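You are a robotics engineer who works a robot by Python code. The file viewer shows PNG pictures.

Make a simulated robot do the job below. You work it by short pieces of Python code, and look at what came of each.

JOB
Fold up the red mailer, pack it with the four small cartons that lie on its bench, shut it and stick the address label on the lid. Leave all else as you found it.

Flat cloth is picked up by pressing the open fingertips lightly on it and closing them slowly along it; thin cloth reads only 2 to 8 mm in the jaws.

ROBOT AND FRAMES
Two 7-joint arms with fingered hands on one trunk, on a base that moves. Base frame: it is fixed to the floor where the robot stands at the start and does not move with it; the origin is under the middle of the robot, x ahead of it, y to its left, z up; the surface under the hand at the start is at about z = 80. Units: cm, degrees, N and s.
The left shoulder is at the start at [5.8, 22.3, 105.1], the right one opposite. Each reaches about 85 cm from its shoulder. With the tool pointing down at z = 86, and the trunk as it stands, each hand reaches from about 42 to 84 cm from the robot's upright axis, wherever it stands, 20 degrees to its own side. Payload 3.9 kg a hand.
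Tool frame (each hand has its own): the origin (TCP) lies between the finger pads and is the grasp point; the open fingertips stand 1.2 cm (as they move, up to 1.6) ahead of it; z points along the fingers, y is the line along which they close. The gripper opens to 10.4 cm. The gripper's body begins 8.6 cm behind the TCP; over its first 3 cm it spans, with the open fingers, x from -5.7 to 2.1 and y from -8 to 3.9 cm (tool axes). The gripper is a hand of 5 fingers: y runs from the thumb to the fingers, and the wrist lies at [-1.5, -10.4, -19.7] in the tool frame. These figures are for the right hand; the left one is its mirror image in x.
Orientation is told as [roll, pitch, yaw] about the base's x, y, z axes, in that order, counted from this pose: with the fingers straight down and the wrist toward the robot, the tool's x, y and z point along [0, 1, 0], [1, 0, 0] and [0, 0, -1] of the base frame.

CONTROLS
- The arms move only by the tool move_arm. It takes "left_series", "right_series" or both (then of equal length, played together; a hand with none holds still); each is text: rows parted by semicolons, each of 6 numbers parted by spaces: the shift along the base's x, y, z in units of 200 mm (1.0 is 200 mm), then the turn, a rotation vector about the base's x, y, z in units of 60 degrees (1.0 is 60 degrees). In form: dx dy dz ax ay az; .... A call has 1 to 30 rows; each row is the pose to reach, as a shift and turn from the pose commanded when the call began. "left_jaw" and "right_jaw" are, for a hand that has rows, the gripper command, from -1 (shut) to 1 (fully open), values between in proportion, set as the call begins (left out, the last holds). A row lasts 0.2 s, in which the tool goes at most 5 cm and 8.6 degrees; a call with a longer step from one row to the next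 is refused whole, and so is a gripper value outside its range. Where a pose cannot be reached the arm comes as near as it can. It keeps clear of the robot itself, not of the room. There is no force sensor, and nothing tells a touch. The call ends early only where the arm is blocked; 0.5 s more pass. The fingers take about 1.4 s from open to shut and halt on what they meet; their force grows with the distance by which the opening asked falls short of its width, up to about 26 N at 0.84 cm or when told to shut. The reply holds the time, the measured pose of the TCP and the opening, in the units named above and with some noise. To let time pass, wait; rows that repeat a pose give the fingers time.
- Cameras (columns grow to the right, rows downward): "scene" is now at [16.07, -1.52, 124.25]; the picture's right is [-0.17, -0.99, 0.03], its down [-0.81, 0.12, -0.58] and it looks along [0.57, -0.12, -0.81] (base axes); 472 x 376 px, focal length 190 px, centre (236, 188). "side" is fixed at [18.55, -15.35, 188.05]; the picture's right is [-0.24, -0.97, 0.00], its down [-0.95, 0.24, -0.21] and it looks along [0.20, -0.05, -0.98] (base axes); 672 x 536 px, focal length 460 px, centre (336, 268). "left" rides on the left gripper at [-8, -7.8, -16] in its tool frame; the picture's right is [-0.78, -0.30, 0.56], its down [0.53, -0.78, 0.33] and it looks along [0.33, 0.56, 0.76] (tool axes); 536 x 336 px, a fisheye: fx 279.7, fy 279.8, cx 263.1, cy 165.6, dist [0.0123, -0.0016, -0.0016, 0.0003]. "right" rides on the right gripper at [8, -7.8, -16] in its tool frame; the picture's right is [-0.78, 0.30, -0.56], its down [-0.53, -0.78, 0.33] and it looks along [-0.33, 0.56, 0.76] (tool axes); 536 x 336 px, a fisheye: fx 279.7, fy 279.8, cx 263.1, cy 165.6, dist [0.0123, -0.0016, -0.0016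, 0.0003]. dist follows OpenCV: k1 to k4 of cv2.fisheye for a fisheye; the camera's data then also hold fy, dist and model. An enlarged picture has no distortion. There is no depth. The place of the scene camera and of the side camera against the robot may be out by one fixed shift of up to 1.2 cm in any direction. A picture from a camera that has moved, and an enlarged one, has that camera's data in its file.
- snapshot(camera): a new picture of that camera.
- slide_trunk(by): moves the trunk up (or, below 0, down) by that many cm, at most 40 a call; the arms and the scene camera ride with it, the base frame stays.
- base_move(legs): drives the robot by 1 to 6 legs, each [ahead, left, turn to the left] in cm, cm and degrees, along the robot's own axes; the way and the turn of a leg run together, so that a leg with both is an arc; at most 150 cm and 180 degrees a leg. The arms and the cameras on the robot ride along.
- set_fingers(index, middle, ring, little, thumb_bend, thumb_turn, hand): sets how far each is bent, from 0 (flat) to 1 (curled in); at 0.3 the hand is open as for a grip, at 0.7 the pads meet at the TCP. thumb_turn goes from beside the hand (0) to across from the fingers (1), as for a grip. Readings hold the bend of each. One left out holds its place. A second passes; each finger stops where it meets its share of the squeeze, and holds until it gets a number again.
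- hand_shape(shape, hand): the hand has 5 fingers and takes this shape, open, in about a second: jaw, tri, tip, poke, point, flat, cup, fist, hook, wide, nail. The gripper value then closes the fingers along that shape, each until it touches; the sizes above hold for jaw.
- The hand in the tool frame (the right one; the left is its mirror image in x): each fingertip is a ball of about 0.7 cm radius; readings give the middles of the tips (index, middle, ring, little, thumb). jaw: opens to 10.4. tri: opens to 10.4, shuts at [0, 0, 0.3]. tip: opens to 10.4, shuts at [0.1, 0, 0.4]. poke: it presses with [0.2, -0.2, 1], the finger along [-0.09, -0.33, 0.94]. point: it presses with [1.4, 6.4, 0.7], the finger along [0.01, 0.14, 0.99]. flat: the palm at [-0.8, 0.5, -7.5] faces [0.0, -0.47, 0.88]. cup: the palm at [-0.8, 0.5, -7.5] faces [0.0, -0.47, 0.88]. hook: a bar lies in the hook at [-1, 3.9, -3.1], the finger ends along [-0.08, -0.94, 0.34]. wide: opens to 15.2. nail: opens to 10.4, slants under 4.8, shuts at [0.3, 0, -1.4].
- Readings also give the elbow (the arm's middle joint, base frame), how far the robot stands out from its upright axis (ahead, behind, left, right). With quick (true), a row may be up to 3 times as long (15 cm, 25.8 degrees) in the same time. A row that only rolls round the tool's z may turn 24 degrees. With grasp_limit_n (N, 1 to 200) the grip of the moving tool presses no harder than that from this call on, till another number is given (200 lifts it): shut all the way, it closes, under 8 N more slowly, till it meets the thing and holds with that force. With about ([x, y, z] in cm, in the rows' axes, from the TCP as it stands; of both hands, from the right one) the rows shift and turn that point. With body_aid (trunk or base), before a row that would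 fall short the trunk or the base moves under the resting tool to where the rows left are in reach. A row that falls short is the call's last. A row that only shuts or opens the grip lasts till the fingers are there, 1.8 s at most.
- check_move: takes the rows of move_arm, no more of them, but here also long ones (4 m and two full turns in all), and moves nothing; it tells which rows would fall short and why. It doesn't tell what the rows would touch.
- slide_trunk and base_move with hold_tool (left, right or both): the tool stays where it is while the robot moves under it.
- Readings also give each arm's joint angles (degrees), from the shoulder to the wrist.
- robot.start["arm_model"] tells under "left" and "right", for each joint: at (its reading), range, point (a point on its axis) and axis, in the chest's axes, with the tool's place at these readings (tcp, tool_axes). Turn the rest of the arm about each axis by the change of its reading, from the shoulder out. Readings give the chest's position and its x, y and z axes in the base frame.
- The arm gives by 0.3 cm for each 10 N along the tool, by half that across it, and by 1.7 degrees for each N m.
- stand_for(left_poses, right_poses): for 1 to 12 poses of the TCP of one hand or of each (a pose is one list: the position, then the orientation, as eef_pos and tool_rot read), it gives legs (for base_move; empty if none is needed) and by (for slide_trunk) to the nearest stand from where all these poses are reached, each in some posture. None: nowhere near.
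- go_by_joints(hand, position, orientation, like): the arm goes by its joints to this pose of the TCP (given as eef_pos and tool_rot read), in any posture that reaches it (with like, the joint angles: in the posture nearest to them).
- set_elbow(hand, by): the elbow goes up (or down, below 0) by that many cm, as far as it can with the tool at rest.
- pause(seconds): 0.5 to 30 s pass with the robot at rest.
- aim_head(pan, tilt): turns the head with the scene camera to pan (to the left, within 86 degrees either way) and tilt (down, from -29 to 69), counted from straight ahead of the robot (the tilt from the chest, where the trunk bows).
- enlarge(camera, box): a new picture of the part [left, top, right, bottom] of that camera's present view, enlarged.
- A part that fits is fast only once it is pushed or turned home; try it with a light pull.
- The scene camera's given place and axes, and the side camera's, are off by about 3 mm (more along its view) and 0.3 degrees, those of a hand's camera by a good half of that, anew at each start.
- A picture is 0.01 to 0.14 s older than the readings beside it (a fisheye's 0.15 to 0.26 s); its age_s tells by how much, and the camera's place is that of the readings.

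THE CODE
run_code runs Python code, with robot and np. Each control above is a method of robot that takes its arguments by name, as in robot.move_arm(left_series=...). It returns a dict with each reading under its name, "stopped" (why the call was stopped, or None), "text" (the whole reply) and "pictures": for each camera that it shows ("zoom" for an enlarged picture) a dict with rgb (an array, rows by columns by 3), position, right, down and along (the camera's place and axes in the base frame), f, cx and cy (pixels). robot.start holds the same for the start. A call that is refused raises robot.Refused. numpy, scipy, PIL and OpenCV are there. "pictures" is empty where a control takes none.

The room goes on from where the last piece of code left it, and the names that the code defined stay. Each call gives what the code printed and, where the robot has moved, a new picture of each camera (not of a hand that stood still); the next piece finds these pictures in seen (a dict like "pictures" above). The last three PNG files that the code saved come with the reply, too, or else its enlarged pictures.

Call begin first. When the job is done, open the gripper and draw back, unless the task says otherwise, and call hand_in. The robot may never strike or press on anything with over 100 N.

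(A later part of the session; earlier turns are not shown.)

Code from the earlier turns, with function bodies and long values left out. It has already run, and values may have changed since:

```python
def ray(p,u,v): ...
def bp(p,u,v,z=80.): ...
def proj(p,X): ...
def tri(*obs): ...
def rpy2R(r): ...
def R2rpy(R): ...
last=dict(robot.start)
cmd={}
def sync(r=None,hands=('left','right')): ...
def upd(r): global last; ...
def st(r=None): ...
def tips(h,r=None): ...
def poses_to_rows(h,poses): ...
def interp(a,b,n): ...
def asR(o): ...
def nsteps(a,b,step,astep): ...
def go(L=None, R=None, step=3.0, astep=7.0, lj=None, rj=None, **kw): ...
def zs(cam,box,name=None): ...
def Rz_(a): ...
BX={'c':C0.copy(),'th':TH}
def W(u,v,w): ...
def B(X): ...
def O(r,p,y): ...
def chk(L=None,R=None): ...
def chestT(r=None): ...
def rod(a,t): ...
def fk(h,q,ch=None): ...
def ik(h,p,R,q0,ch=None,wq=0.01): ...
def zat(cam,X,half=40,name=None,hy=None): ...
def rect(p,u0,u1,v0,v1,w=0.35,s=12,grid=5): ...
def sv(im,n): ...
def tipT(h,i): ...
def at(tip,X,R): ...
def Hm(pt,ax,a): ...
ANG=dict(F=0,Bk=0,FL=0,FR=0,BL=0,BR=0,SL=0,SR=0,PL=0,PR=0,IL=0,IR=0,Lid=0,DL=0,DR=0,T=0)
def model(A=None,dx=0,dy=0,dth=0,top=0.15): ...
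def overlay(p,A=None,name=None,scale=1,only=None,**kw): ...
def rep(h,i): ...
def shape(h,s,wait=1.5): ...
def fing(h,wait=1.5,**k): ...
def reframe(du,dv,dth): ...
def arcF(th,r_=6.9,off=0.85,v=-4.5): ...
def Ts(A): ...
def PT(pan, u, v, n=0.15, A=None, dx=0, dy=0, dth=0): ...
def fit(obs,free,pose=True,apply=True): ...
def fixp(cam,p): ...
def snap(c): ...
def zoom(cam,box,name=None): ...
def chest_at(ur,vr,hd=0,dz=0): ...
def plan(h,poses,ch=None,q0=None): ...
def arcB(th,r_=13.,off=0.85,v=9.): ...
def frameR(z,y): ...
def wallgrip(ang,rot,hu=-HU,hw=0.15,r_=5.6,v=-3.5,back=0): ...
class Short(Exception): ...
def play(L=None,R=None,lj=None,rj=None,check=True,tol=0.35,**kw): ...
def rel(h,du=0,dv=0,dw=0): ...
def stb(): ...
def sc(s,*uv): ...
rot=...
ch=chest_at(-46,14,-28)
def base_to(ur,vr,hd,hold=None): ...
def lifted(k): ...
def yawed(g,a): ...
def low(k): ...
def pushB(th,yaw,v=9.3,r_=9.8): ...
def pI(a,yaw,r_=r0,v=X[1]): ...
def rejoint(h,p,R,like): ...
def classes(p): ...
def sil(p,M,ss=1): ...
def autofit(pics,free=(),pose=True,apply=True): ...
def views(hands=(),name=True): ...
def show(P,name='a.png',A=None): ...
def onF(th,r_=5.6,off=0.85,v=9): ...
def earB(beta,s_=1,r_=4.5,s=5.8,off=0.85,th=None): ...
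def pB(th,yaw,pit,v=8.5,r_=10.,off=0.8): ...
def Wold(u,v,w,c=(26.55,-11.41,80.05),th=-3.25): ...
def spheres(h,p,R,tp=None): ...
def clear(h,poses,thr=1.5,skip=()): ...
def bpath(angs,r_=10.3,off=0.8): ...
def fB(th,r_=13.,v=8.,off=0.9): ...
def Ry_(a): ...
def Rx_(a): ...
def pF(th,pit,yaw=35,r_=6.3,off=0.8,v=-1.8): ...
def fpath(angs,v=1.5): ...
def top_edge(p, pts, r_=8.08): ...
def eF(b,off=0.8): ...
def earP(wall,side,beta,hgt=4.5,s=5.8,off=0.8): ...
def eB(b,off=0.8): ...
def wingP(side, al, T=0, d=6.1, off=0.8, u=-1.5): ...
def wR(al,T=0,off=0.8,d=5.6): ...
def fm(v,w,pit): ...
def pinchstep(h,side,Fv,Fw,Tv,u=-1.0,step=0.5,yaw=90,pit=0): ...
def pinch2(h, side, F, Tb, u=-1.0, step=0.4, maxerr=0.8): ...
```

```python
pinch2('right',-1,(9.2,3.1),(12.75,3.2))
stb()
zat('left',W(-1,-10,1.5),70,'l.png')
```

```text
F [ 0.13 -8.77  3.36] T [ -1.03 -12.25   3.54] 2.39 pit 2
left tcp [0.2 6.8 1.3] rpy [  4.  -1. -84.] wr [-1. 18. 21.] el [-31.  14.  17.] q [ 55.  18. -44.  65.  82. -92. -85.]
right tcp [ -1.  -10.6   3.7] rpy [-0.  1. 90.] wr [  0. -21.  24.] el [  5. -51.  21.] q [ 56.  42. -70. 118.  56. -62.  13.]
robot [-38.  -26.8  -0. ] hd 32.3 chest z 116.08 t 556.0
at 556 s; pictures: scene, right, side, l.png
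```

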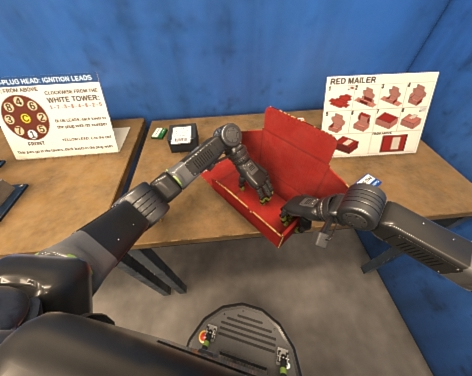

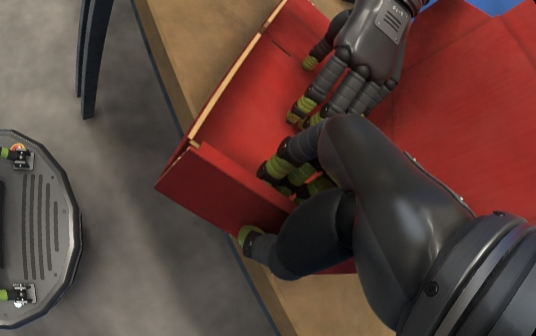

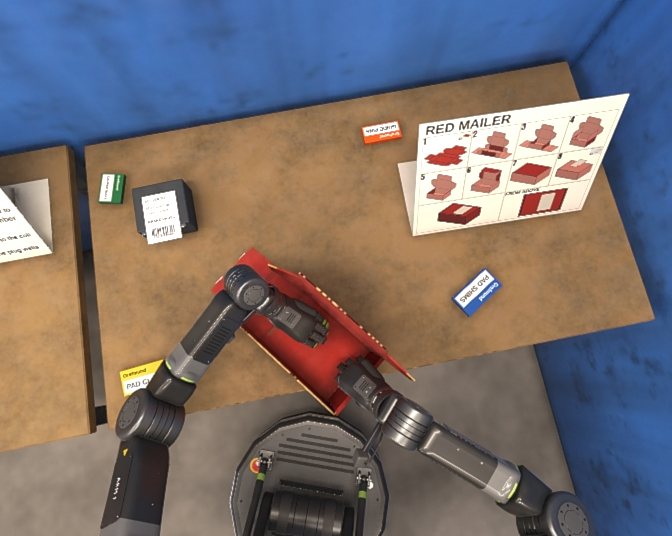

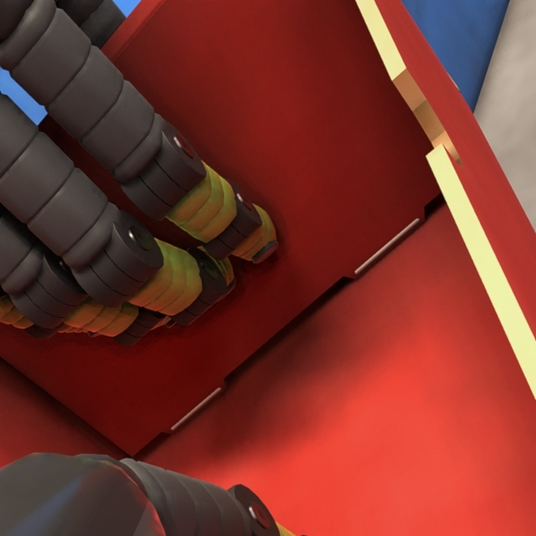

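```python
pinch2('right',-1,(9.8,3.0),(12.75,3.0))
zat('left',W(-1,-10,1.5),70,'l.png')
pinch2('right',-1,(10.3,2.9),(12.7,2.9))
stb()
zat('left',W(-1,-10,1.5),70,'l2.png')
```

```text
F [ 0.01 -9.39  3.41] T [ -1.05 -12.55   3.45] 2.06 pit -0
right off by [-0.04  0.19  0.56] 0.6
F [ 0.05 -9.58  3.49] T [ -1.03 -12.61   3.61] 1.94 pit -0
left tcp [0.2 6.6 1.2] rpy [  4.  -1. -84.] wr [-1. 18. 21.] el [-31.  14.  17.] q [ 55.  18. -44.  65.  82. -92. -85.]
right tcp [ -1.  -11.3   3.8] rpy [-0. -0. 90.] wr [  0. -22.  23.] el [  5. -52.  21.] q [ 55.  44. -69. 119.  56. -60.  12.]
robot [-38.  -26.8  -0. ] hd 32.3 chest z 116.01 t 557.6
at 558 s; pictures: scene, right, side, l.png, l2.png
```

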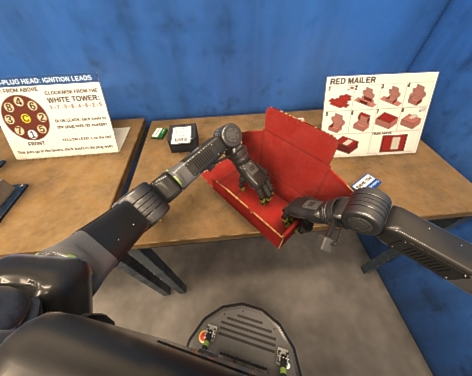

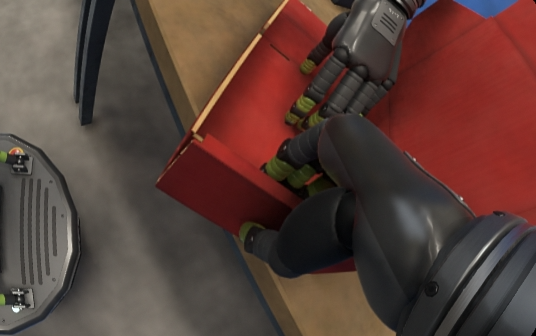

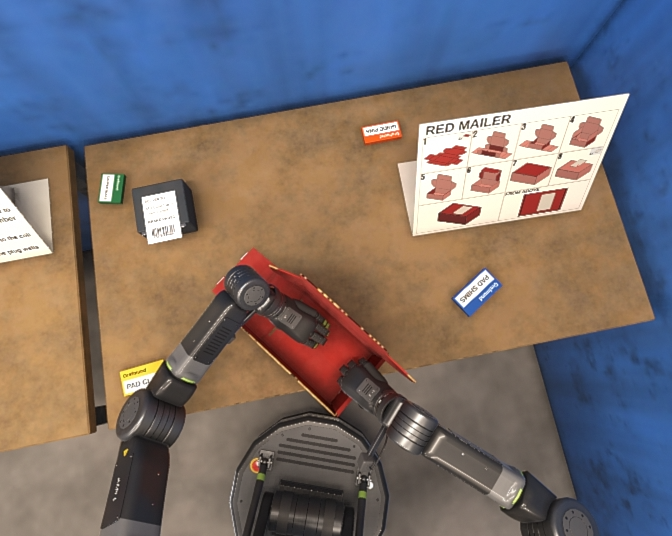

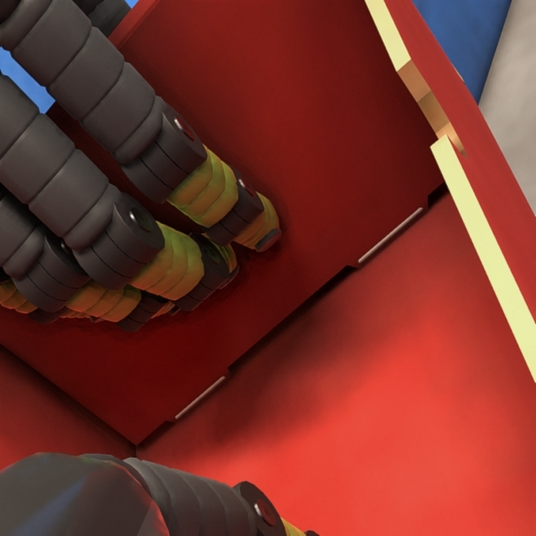

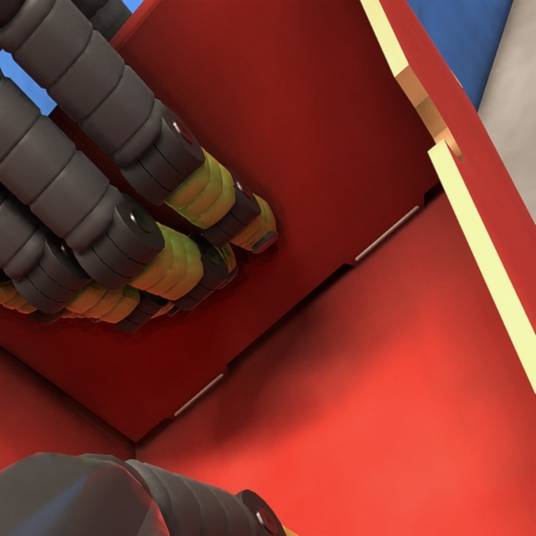

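```python
go(R=(W(-1,-11.45,4.1),O(0,0,90)),step=0.3)
print(B(tips('right')[1]),B(tips('right')[4]),last['right_finger_gap'])
zat('left',W(-1,-10,1.5),70,'l.png')
go(R=(W(-1,-11.55,4.15),O(0,0,90)),rj=-1,step=0.3)
upd(robot.pause(seconds=0.6))
print(B(tips('right')[1]),B(tips('right')[4]),last['right_finger_gap'])
stb()
zat('left',W(-1,-10,1.5),70,'l2.png')
```

```text
[  0.07 -10.42   3.57] [ -1.1  -12.47   3.71] 1.33
[ -0.1 -10.6   3.9] [ -1.11 -12.43   4.04] 0.95
left tcp [0.3 6.5 1.4] rpy [  4.  -2. -84.] wr [-1. 17. 21.] el [-31.  14.  17.] q [ 55.  17. -44.  65.  82. -92. -85.]
right tcp [ -1.1 -11.6   4.1] rpy [ 0.  0. 90.] wr [  0. -22.  24.] el [  4. -52.  21.] q [ 55.  44. -69. 119.  57. -60.  12.]
robot [-38.  -26.8  -0. ] hd 32.3 chest z 115.97 t 562.5
at 563 s; pictures: scene, right, side, l.png, l2.png
```

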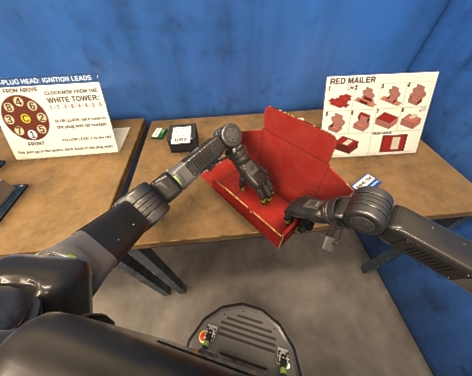

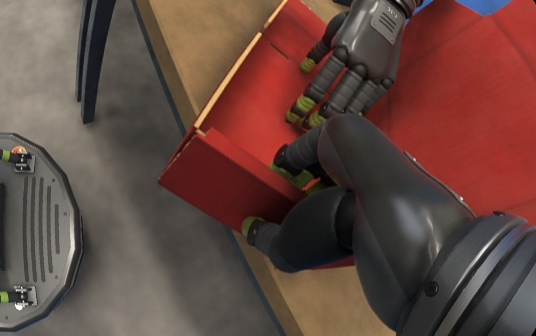

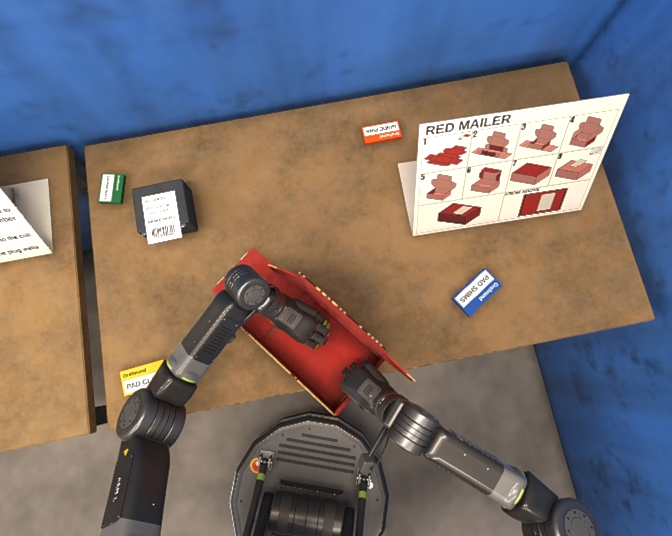

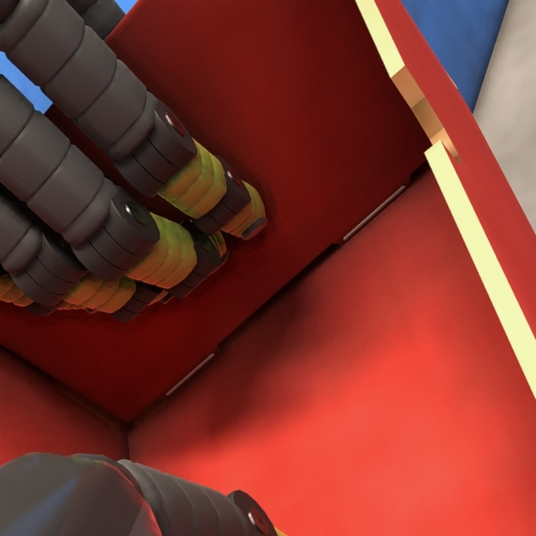

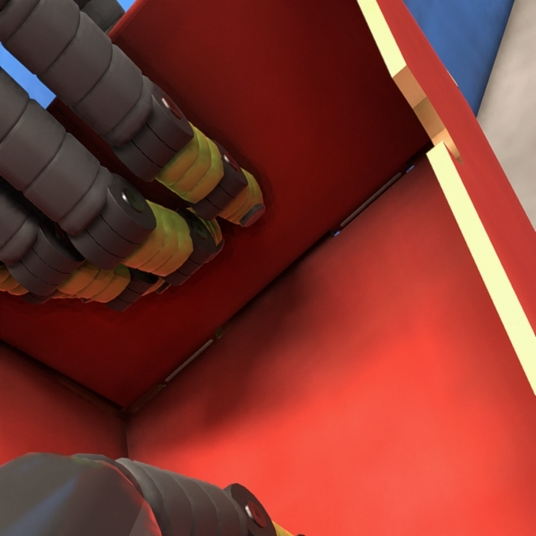

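```python
zat('left',W(-4,-11,0.4),24,'l0.png')
go(R=(W(-1,-11.55,3.85),O(0,0,90)),step=0.2)
print(B(tips('right')[1]),B(tips('right')[4]),last['right_finger_gap'])
zat('left',W(-4,-11,0.4),24,'l.png')
go(R=(W(-1,-11.5,3.85),O(0,0,90)),rj=-0.65,step=0.3)
upd(robot.pause(seconds=0.6))
print(B(tips('right')[1]),B(tips('right')[4]),last['right_finger_gap'])
zat('left',W(-1,-10,1.5),70,'l2.png')
```

```text
[ -0.14 -10.68   3.61] [ -1.15 -12.51   3.75] 0.92
[  0.04 -10.02   3.43] [ -1.   -13.38   3.56] 1.81
at 566 s; pictures: scene, right, side, l0.png, l.png, l2.png
```

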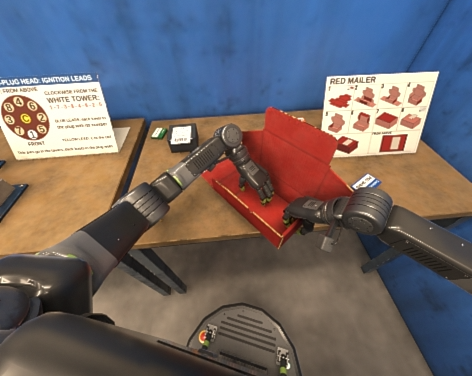

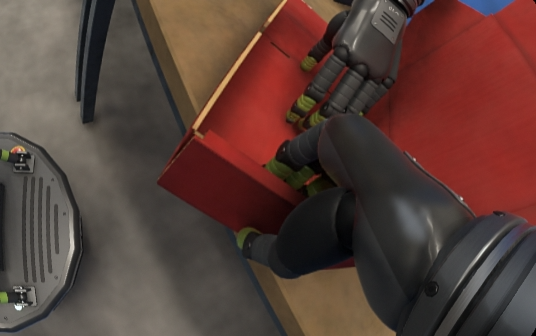

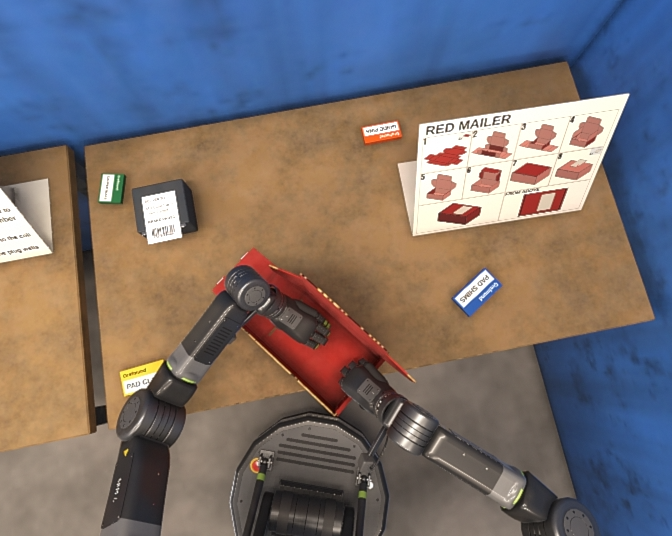

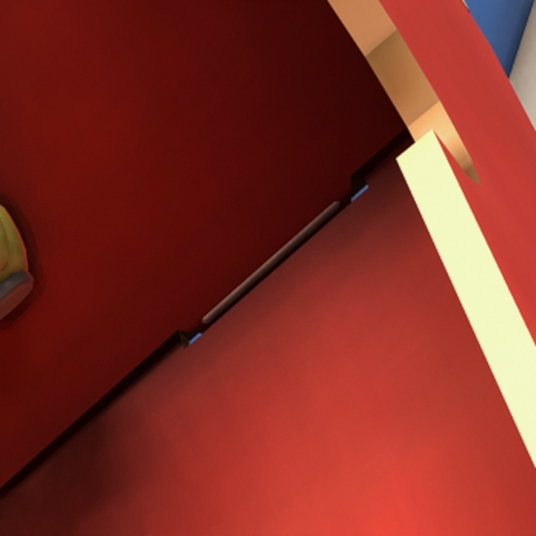

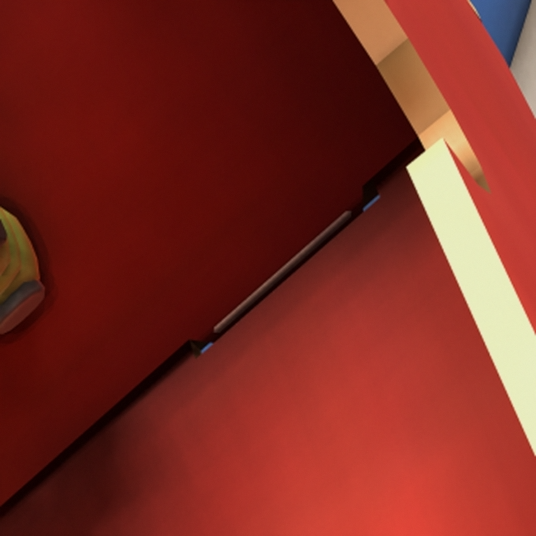

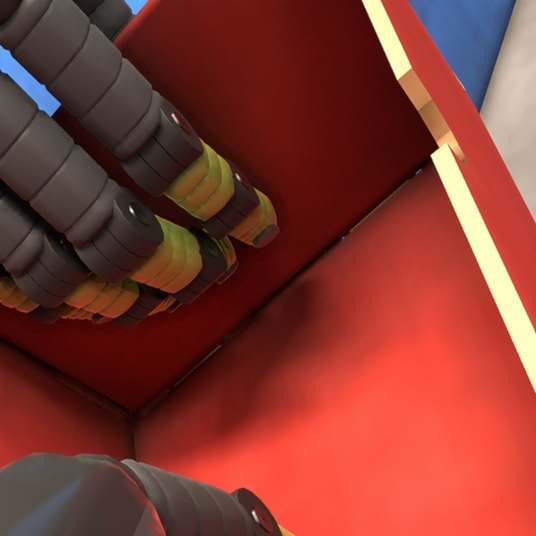

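```python
go(R=(W(-1,-11.5,3.9),O(0,0,90)),rj=-0.2,step=0.3)
upd(robot.pause(seconds=0.6))
zat('left',W(-1,-10,1.5),70,'l.png')
go(R=(W(-1,-11.5,13),O(0,0,90)),step=1.5)
stb()
zat('left',W(-1,-10,3.5),90,'l2.png')
zat('right',W(0,-10,4),130,'r2.png')
```

```text
left tcp [0.2 6.5 1.1] rpy [  4.  -1. -84.] wr [-1. 17. 21.] el [-31.  14.  18.] q [ 55.  17. -44.  65.  81. -92. -85.]
right tcp [ -0.9 -11.5  13. ] rpy [ 0.  0. 90.] wr [  0. -22.  33.] el [  7. -50.  25.] q [ 65.  44. -64. 123.  67. -70.  16.]
robot [-38.  -26.8  -0. ] hd 32.3 chest z 116.36 t 569.9
at 570 s; pictures: scene, right, side, l.png, l2.png, r2.png
```

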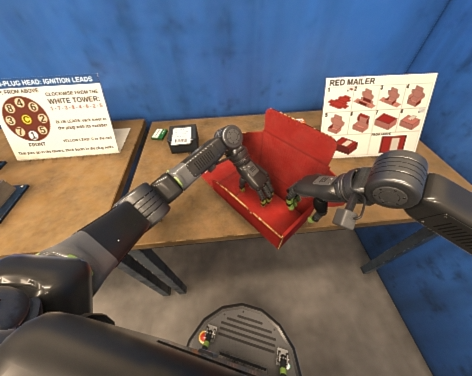

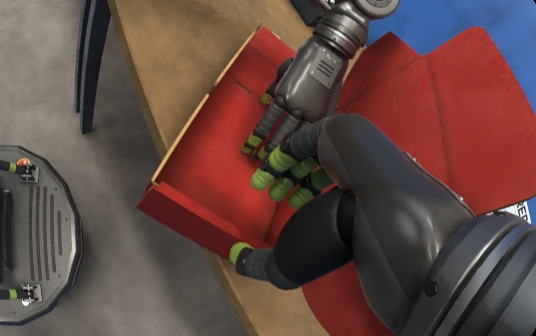

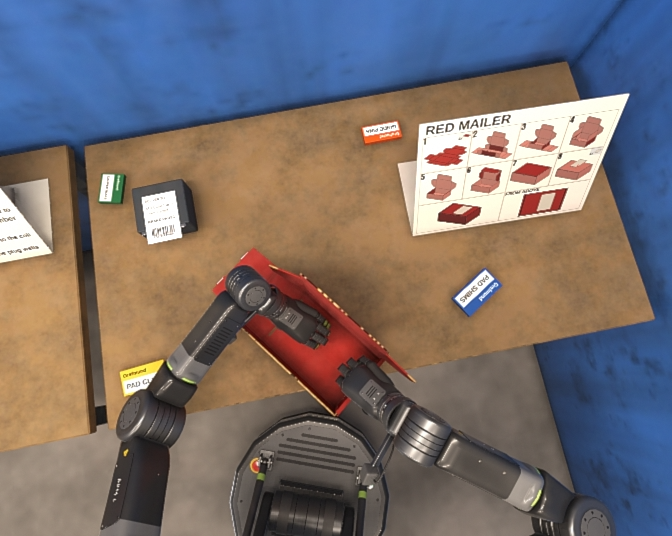

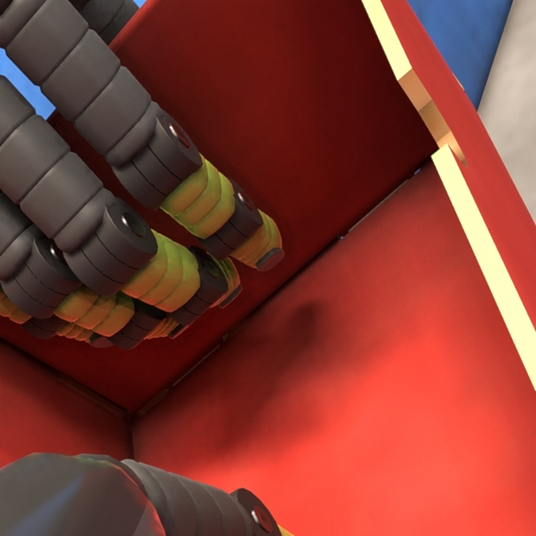

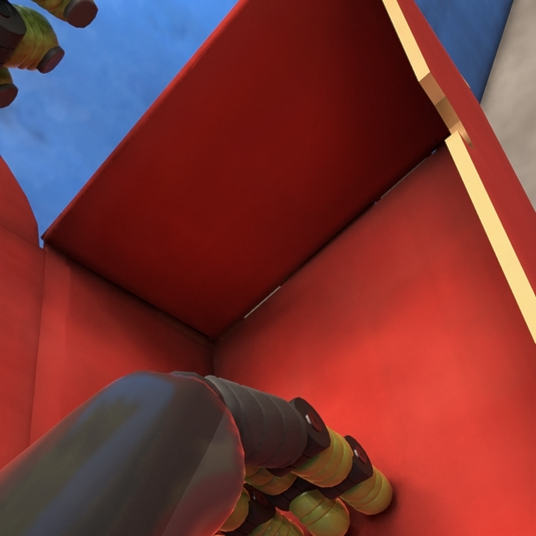

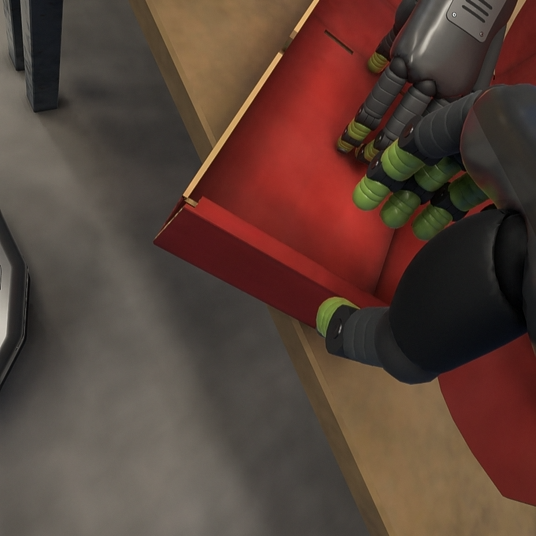

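```python
import linecache
print(go.__code__.co_filename, pinch2.__code__.co_filename, earP.__code__.co_filename, wingP.__code__.co_filename, wallgrip.__code__.co_filename)
ks=[k for k in linecache.cache if k.startswith(go.__code__.co_filename[:4])]
print(len(ks),ks[-8:])
```

```text
code6 code100 code82 code90 code37
111 ['code103', 'code104', 'code105', 'code106', 'code107', 'code108', 'code109', 'code110']
at 570 s; pictures: none, as the robot has not moved
```

```python
ANG.update(SR=90,PR=90,IR=90,Bk=90,F=88,FR=90,BR=90)
go(R=[(W(-0.5,-11.55,11),O(0,0,90)),(W(-0.5,-11.55,4.6),O(0,0,90))],step=1.5)
go(R=(None,None),rj=-1,grasp_limit_n=26); upd(robot.pause(seconds=0.8)); print(last['right_finger_gap'],B(tips('right'))[[1,4]])
go(L=rel('left',0,0,2.5),step=0.8)
go(L=[(W(-1.5,7,13),O(0,0,-82)),(W(-14,8,20),O(0,-5,-40)),(W(-24,8,24),O(0,-10,10))],step=3)
stb()
c0=BX['c'].copy(); th0=BX['th']
def boxpose(c,th,u,v,w,r,p,y): return (np.array(c)+Rz_(th)@np.array([u,v,w],float),Rz_(th)@rpy2R([r,p,y]))
c1=np.array([24.0,-14.0,80.05]); th1=49.0
tgt=c1+Rz_(th1)@np.array([-38,26.8,0]); print(tgt, B(tgt), th1-32.3-th0)
ch=chest_at(B(tgt)[0],B(tgt)[1],th1-32.3-th0)
rot=[boxpose(c0+(c1-c0)*s+np.array([3.5*np.sin(np.pi*s),0,0]),th0+(th1-th0)*s,-0.5,-11.55,4.7,0,0,90) for s in np.linspace(0,1,8)]
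plan('right',rot,ch); plan('right',rot)
```

```text
0.47 [[  0.49 -10.64   4.04]
 [ -0.6  -12.46   4.32]]
Traceback (most recent call last):
  File "code114", line 5, in <module>
    go(L=[(W(-1.5,7,13),O(0,0,-82)),(W(-14,8,20),O(0,-5,-40)),(W(-24,8,24),O(0,-10,10))],step=3)
    ~~^^^^^^^^^^^^^^^^^^^^^^^^^^^^^^^^^^^^^^^^^^^^^^^^^^^^^^^^^^^^^^^^^^^^^^^^^^^^^^^^^^^^^^^^^^
  File "code6", line 58, in go
    return play(LL or None,RR or None,lj,rj,**kw)
  File "code38", line 12, in play
    raise Short('CHECK n=%d '%len(idx)+' | '.join(l for l in c['text'].split('\n') if 'fingertips' not in l))
Short: CHECK n=19 left hand would fall short: row 17, 18, 19 (row 17: joint 4 at its end (1 is at the shoulder); short by 0.9 cm and 4.0 degrees; the last pose is in reach with the trunk moved by -15.0 cm; with body_aid the robot looks for a place from which the rows are in reach)
at 576 s; pictures: scene, right, left, side
```

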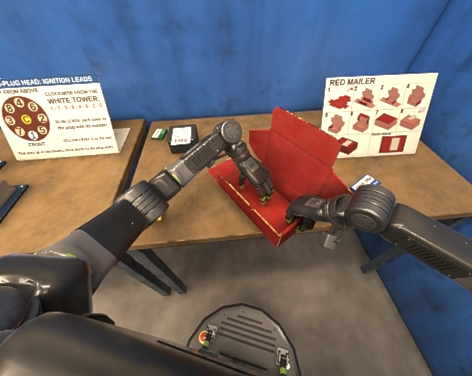

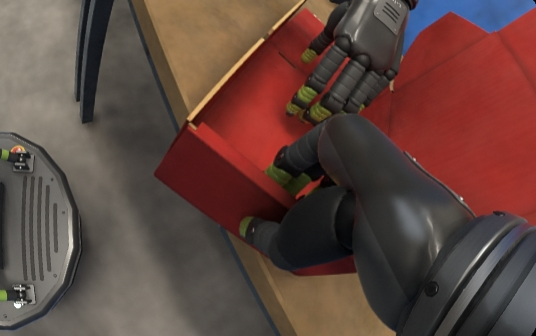

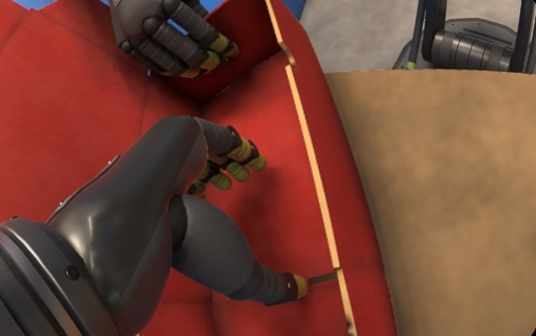

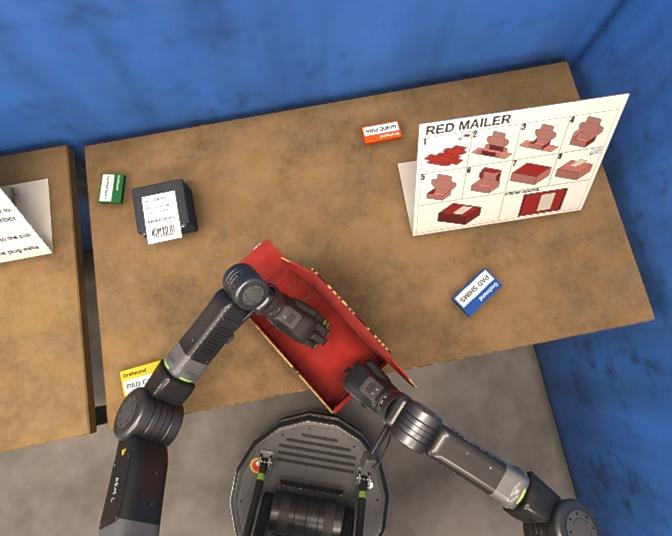

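```python
go(L=[(W(-0.5,7,13),O(0,0,-82)),(W(-11,14,20),O(0,-5,-45)),(W(-19,16,22),O(0,-10,5))],step=3)
stb()
P=views(('right',)); autofit(P,['F','Bk']); show(P)
print(B(tips('right')))
```

```text
left tcp [-19.2  16.1  22.2] rpy [ -0. -10.   5.] wr [-33.  16.  40.] el [-58.  22.  23.] q [ 24.  64.   0. 135.  72. -79.  19.]
right tcp [ -0.7 -11.5   4.5] rpy [ 0.  0. 90.] wr [  1. -22.  24.] el [  4. -52.  22.] q [ 56.  44. -68. 119.  58. -61.  11.]
robot [-38.  -26.8  -0. ] hd 32.3 chest z 116.2 t 580.5
fit {'F': 90.5, 'Bk': 91.0} [ 1.05  0.   -6.6 ] cost 0.130
{'c': array([ 24.39, -14.28,  80.05]), 'th': np.float64(-62.55904715117314)}
[[ -1.   -10.77   4.27]
 [  0.52 -10.76   4.27]
 [  2.24 -10.57   4.56]
 [  3.82 -10.59   5.86]
 [ -0.43 -12.5    4.35]]
at 580 s; pictures: scene, left, side, a.png
```

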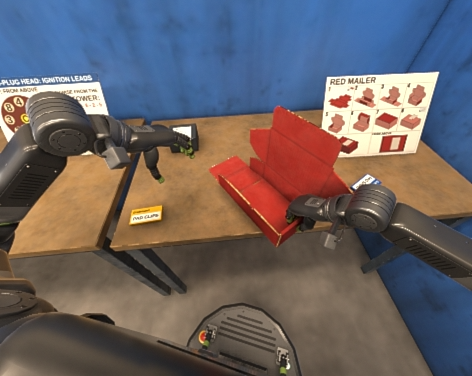

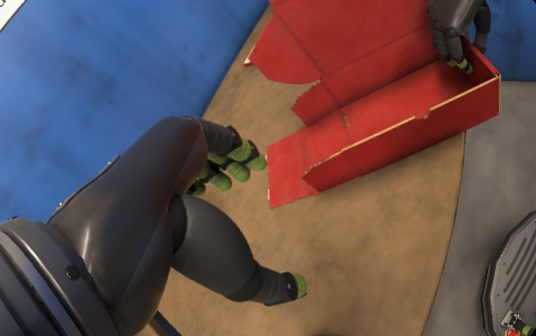

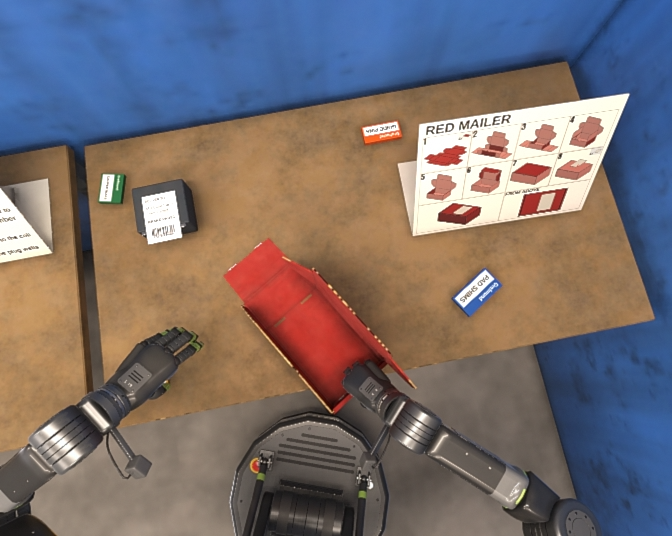

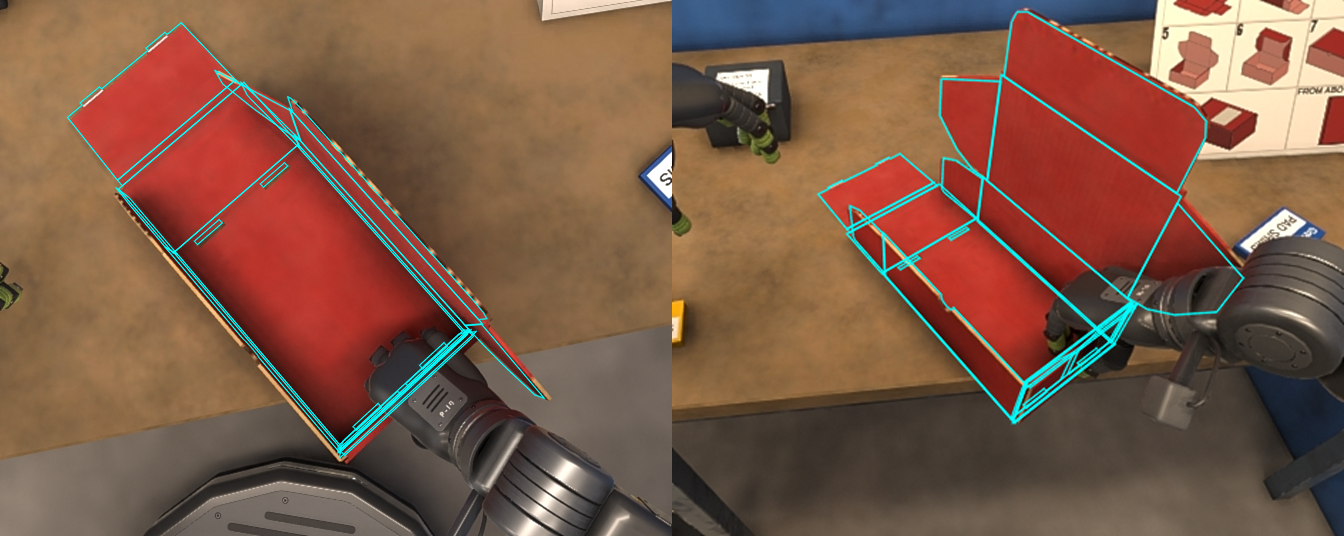

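```python
c0=BX['c'].copy(); th0=BX['th']
gp=B(cmd['right'][0]); gR=Rz_(-th0)@cmd['right'][1]; print(gp)
def boxgrip(c,th,dw=0): return (np.array(c)+Rz_(th)@(gp+[0,0,dw]),Rz_(th)@gR)
c1=np.array([24.0,-14.0,80.05]); th1=49.0
tgt=c1+Rz_(th1)@np.array([-38,26.8,0])
ch=chest_at(B(tgt)[0],B(tgt)[1],th1-32.3-th0)
def pathc(s): return c0+(c1-c0)*s+np.array([3.5*np.sin(np.pi*s),0,0]), th0+(th1-th0)*s
rot=[boxgrip(*pathc(s),dw=0.1) for s in np.linspace(0,1,11)]
plan('right',rot[5:],ch); plan('right',rot[:6])
go(R=rot[1:6],step=1.0,astep=3)
BX['c'],BX['th']=pathc(0.5); stb()
P=views(); autofit(P); show(P)
```

```text
[ -0.21 -11.65   4.6 ]
tcp [11. -4.  5.] err 0.0 [ 56.  48. -60. 102.  84. -62. -30.] wr [21. -7. 24.] el [ 37. -33.  23.] cam [ 14. -14.  21.]
tcp [12. -2.  5.] err 0.0 [ 58.  44. -59.  92.  92. -69. -47.] wr [22. -3. 24.] el [ 36. -31.  22.] cam [ 17. -12.  21.]
tcp [12. -0.  5.] err 0.0 [ 61.  39. -59.  82.  97. -77. -62.] wr [23.  0. 24.] el [ 34. -28.  23.] cam [19. -9. 21.]
tcp [12.  1.  5.] err 0.0 [ 64.  33. -60.  71.  99. -84. -76.] wr [22.  4. 24.] el [ 32. -25.  23.] cam [21. -6. 21.]
tcp [12.  3.  5.] err 0.0 [ 68.  26. -62.  60. 100. -92. -88.] wr [21.  7. 24.] el [ 29. -22.  24.] cam [21. -3. 21.]
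tcp [10.  4.  5.] err 0.0 [  72.   19.  -64.   49.   99.  -98. -101.] wr [19. 10. 24.] el [ 25. -20.  25.] cam [21.  0. 21.]
tcp [ -0. -12.   5.] err 0.0 [ 56.  45. -68. 119.  58. -61.  11.] wr [  2. -22.  24.] el [  9. -51.  22.] cam [ -7. -20.  21.]
tcp [  3. -11.   5.] err 0.0 [ 58.  43. -67. 109.  72. -59. -11.] wr [  7. -20.  24.] el [ 10. -50.  22.] cam [ -3. -20.  21.]
tcp [ 5. -9.  5.] err 0.0 [ 60.  39. -65.  98.  84. -64. -32.] wr [ 11. -18.  24.] el [ 10. -48.  22.] cam [  2. -20.  21.]
tcp [ 7. -7.  5.] err 0.0 [ 63.  33. -63.  85.  92. -71. -50.] wr [ 15. -14.  24.] el [ 10. -44.  22.] cam [  6. -19.  21.]
tcp [ 9. -6.  5.] err 0.0 [ 66.  26. -63.  70.  97. -79. -67.] wr [ 18. -11.  24.] el [  9. -40.  23.] cam [ 10. -17.  21.]
tcp [11. -4.  5.] err 0.0 [ 70.  18. -64.  53.  99. -87. -84.] wr [21. -7. 24.] el [  8. -35.  25.] cam [ 14. -14.  21.]
left tcp [-4.2 25.3 22.1] rpy [  0. -10. -44.] wr [-13.  36.  40.] el [-25.  58.  23.] q [ 24.  64.   0. 135.  72. -79.  18.]
right tcp [ -0.4 -11.6   4.7] rpy [-0. -0. 97.] wr [  2. -22.  24.] el [-27. -28.  25.] q [ 71.  19. -67.  54. 101. -86. -84.]
robot [-49.1  11.5  -0. ] hd -16.9 chest z 116.25 t 585.7
fit {} [-0.4 -0.1  3.2] cost 0.110
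{'c': array([ 27.29, -14.19,  80.05]), 'th': np.float64(-3.579523575586573)}
at 586 s; pictures: scene, right, side, a.png
```

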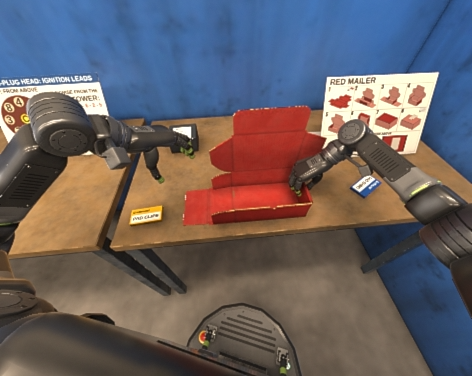

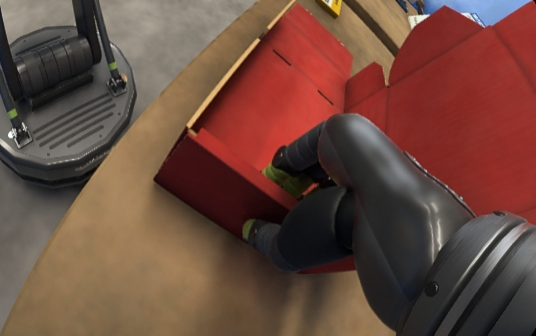

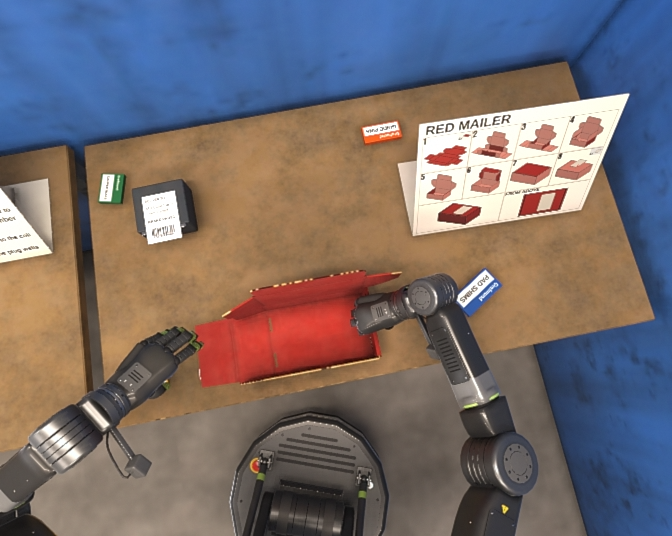

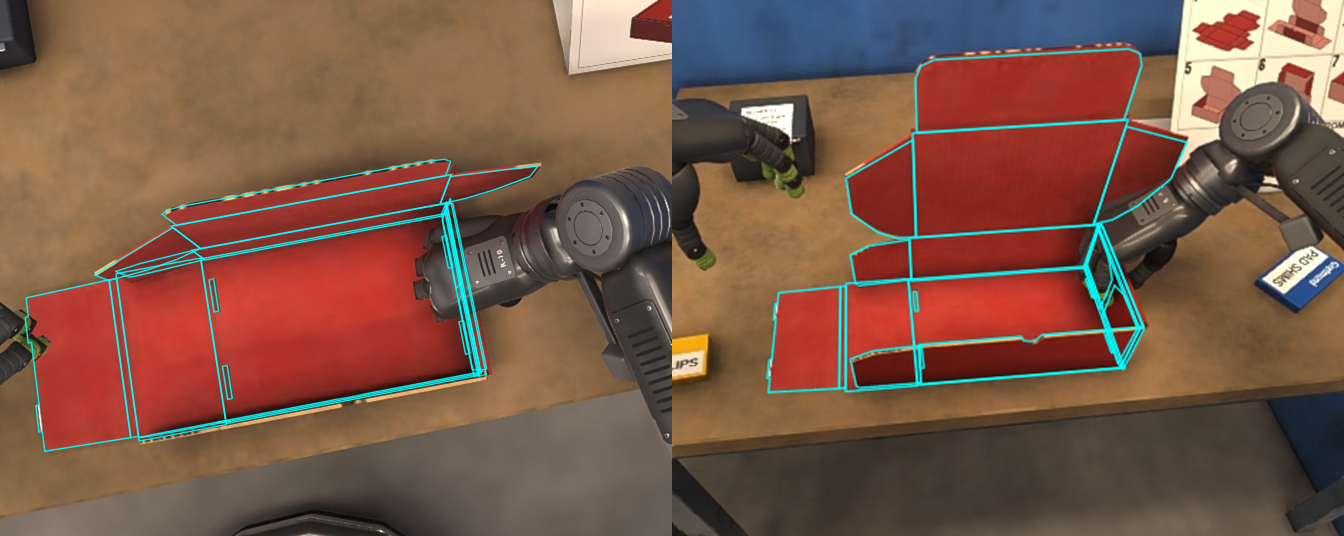

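```python
x,y,h=last['robot x, y, heading']; hd_t=th1-32.3
d=Rz_(-hd_t)@np.array([tgt[0]-x,tgt[1]-y,0]); print(hd_t-h,d)
r=upd(robot.base_move(legs=[[0,0,float(hd_t-h)],[float(d[0]),float(d[1]),0]],hold_tool='right')); print([l for l in r['text'].split('\n') if 'short' in l or 'bump' in l]); sync(hands=['left']); stb()
c0=BX['c'].copy(); th0=BX['th']; gp=B(cmd['right'][0]); gR=Rz_(-th0)@cmd['right'][1]
rot=[boxgrip(c0+(c1-c0)*s,th0+(th1-th0)*s) for s in np.linspace(0,1,7)]
go(R=rot[1:],step=1.0,astep=3)
BX['c'],BX['th']=c1.copy(),th1
upd(robot.aim_head(pan=-15,tilt=48)); stb()
P=views(); autofit(P,['F','Bk']); show(P)
```

```text
40.400000000000006 [ -9.5  -26.59   0.  ]
[]
left tcp [-20.1  24.1  22. ] rpy [  0. -10.  -7.] wr [-34.  27.  40.] el [-57.  38.  23.] q [ 24.  64.   0. 135.  71. -79.  18.]
right tcp [ -0.5 -11.6   4.7] rpy [-0.  0. 93.] wr [  1. -22.  24.] el [-11. -49.  24.] q [ 58.  49. -65. 102.  85. -60. -29.]
robot [-47.3 -14.   -0. ] hd 20.5 chest z 116.16 t 597.8
left tcp [ 9.  28.  22.2] rpy [  0. -10. -60.] wr [ 3. 41. 40.] el [-3. 66. 23.] q [ 24.  64.   0. 135.  71. -79.  18.]
right tcp [ -0.6 -11.5   4.6] rpy [-0.  0. 93.] wr [  1. -22.  24.] el [-28. -18.  25.] q [ 71.  21. -66.  53. 101. -94. -96.]
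robot [-37.9  26.5  -0. ] hd -32.1 chest z 116.25 t 603.1
fit {'F': 88.5, 'Bk': 91.2} [ 0.65 -0.15 -4.5 ] cost 0.075
{'c': array([ 24.54, -13.61,  80.05]), 'th': np.float64(44.5)}
at 603 s; pictures: scene, right, left, side, a.png
```

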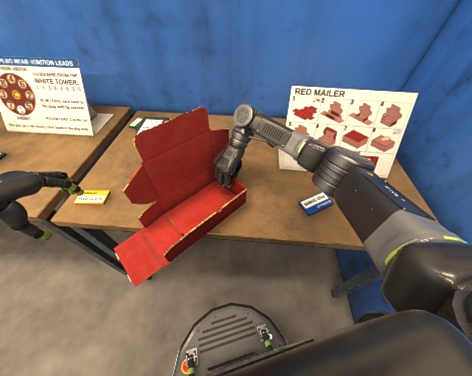

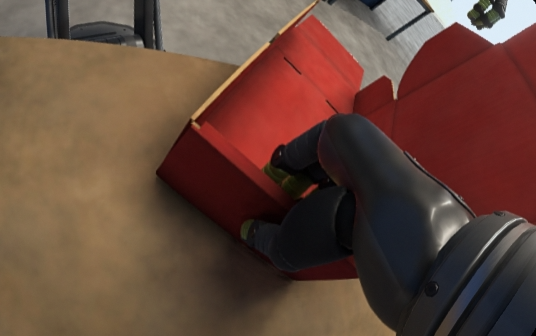

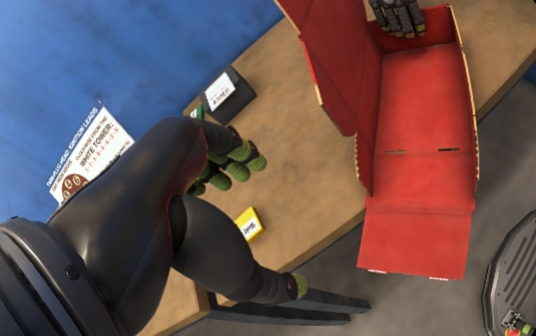

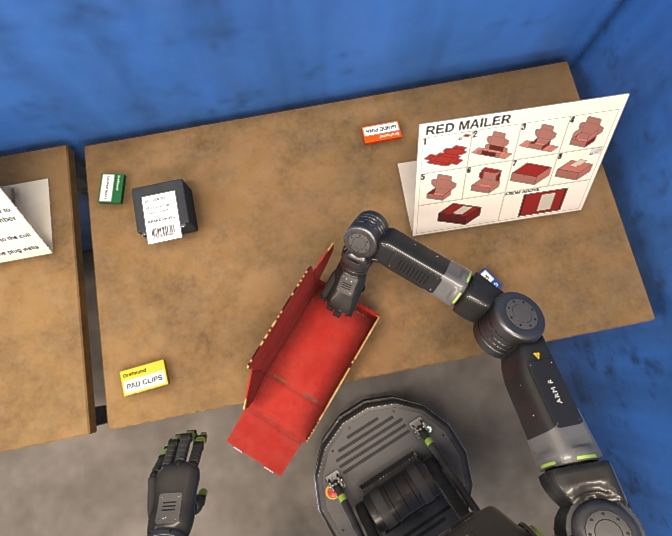

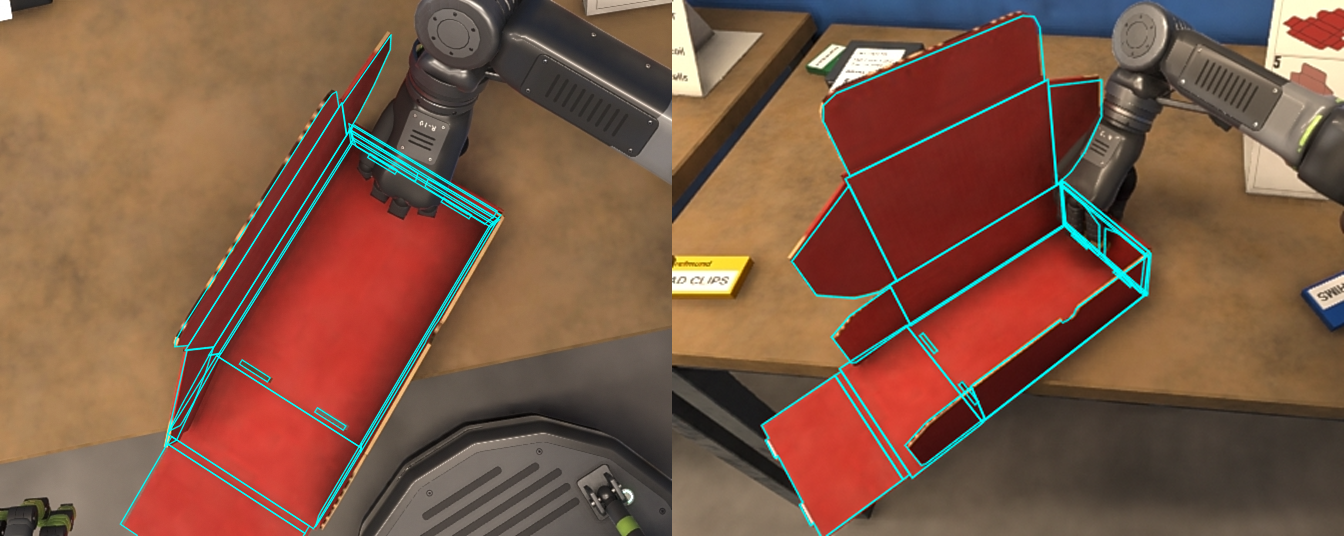

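```python
go(R=(None,None),rj=-0.3); upd(robot.pause(seconds=0.5))
go(R=rel('right',0,0,7.5),step=1.5)
RpinR=Ry_(-3)@O(0,-1,85)
go(R=[(W(0.3,-3.4,12),RpinR)],step=2)
go(R=[(W(0.3,-3.4,2.6),RpinR)],rj=0.5,step=1.5)
go(R=(W(0.3,-3.4,0.5),RpinR),step=0.4,tol=2); print(B(tips('right')))
shape('left','point',1.0); fing('left',1.2,index=0.06); TLp=tipT('left',0)
P=views(('left','right')); autofit(P,['F','Bk','BL','FL']); show(P); stb()
def eF(b,off=0.8,hgt=3.6): return at(TLp,earP('F',1,b,off=off,hgt=hgt),O(0,np.interp(b,[0,60],[-12,-5]),-np.interp(b,[0,60,125],[45,70,95])))
def eB(b,off=0.8): return at(TLp,earP('B',1,b,off=off,s=5.9,hgt=np.interp(b,[0,40,126],[2.3,2.8,2.6])),O(0,np.interp(b,[45,100],[6,0]),-np.interp(b,[0,45,90,125],[118,110,88,78])))
pa=[eF(0,3)]+[eF(b) for b in (0,45,90,126)]+[eB(0,2.5)]+[eB(b) for b in (0,45,90,126)]
plan('left',pa); clear('left',pa,2);
```

```text
[[ 0.07  1.22  0.88]
 [ 1.82  1.04  1.02]
 [ 3.49  0.87  1.52]
 [ 4.89  0.77  3.01]
 [-0.13 -8.28  0.97]]
left point [0.29, 1.0, 1.0, 1.0, 0.98, 0.87] [[-1.23, 6.24, 0.02], [0.97, -0.75, -5.71], [2.56, -0.95, -6.28], [3.7, -0.91, -6.72], [-1.7, 3.07, -2.67]]
left [0.04, 1.0, 1.0, 1.0, 0.98, 0.87] [[-1.17, 9.08, -1.78], [0.97, -0.75, -5.71], [2.56, -0.95, -6.28], [3.7, -0.91, -6.72], [-1.7, 3.07, -2.67]]
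fit {'F': 88.8, 'Bk': 91.4, 'BL': 9.8, 'FL': -0.2} [ 0.05 -0.15  0.5 ] cost 0.194
{'c': array([ 24.68, -13.68,  80.05]), 'th': np.float64(45.0)}
left tcp [ 6.2 28.6 22. ] rpy [  0. -10. -56.] wr [-1. 41. 39.] el [-8. 65. 23.] q [ 24.  64.  -1. 135.  71. -79.  19.]
right tcp [ 0.4 -3.3  1.3] rpy [-4. -1. 84.] wr [ -1. -14.  21.] el [-30. -19.  22.] q [ 64.  24. -68.  71.  98. -76. -76.]
robot [-40.3  24.   -0. ] hd -28.1 chest z 116.18 t 617.2
tcp [-16.  24.   0.] err 3.5 [-34.  25. -31. 143. -23. -53.  28.] wr [-25.  34.  14.] el [-37.  62.  11.] cam [-29.  26.  14.]
tcp [-14.  24.   0.] err 3.1 [-30.  28. -29. 143. -16. -56.  28.] wr [-22.  35.  14.] el [-34.  62.  10.] cam [-27.  26.  14.]
tcp [-7. 25.  1.] err 0.0 [ -8.  50. -22. 142.  28. -60.  17.] wr [-11.  37.  19.] el [-19.  66.  14.] cam [-19.  30.  16.]
tcp [-2. 21.  1.] err 0.0 [ 11.  48. -26. 128.  55. -63.  -9.] wr [-2. 33. 20.] el [-12.  61.  14.] cam [-11.  29.  17.]
tcp [-1. 17.  1.] err 0.0 [ 23.  42. -32. 117.  65. -68. -25.] wr [ 2. 29. 20.] el [-9. 57. 13.] cam [-8. 27. 17.]
tcp [16. 25.  2.] err 0.0 [ 46.  39. -33.  77.  80. -91. -71.] wr [21. 32. 22.] el [-2. 51. 18.] cam [11. 34. 18.]
tcp [14. 25.  2.] err 0.0 [ 43.  40. -32.  82.  80. -91. -68.] wr [19. 32. 22.] el [-3. 52. 17.] cam [10. 34. 18.]
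tcp [ 8. 24.  2.] err 0.0 [ 34.  44. -29.  99.  78. -86. -51.] wr [13. 32. 23.] el [-5. 55. 16.] cam [ 3. 33. 19.]
tcp [ 3. 21.  1.] err 0.0 [ 20.  41. -23. 116.  61. -76. -23.] wr [ 4. 32. 21.] el [-10.  57.  12.] cam [-6. 29. 17.]
tcp [ 2. 18.  1.] err 0.0 [ 19.  35. -26. 118.  48. -77. -10.] wr [ 1. 28. 21.] el [-11.  54.  10.] cam [-8. 24. 17.]
left clearance issues: {}
at 617 s; pictures: scene, right, left, side, a.png
```

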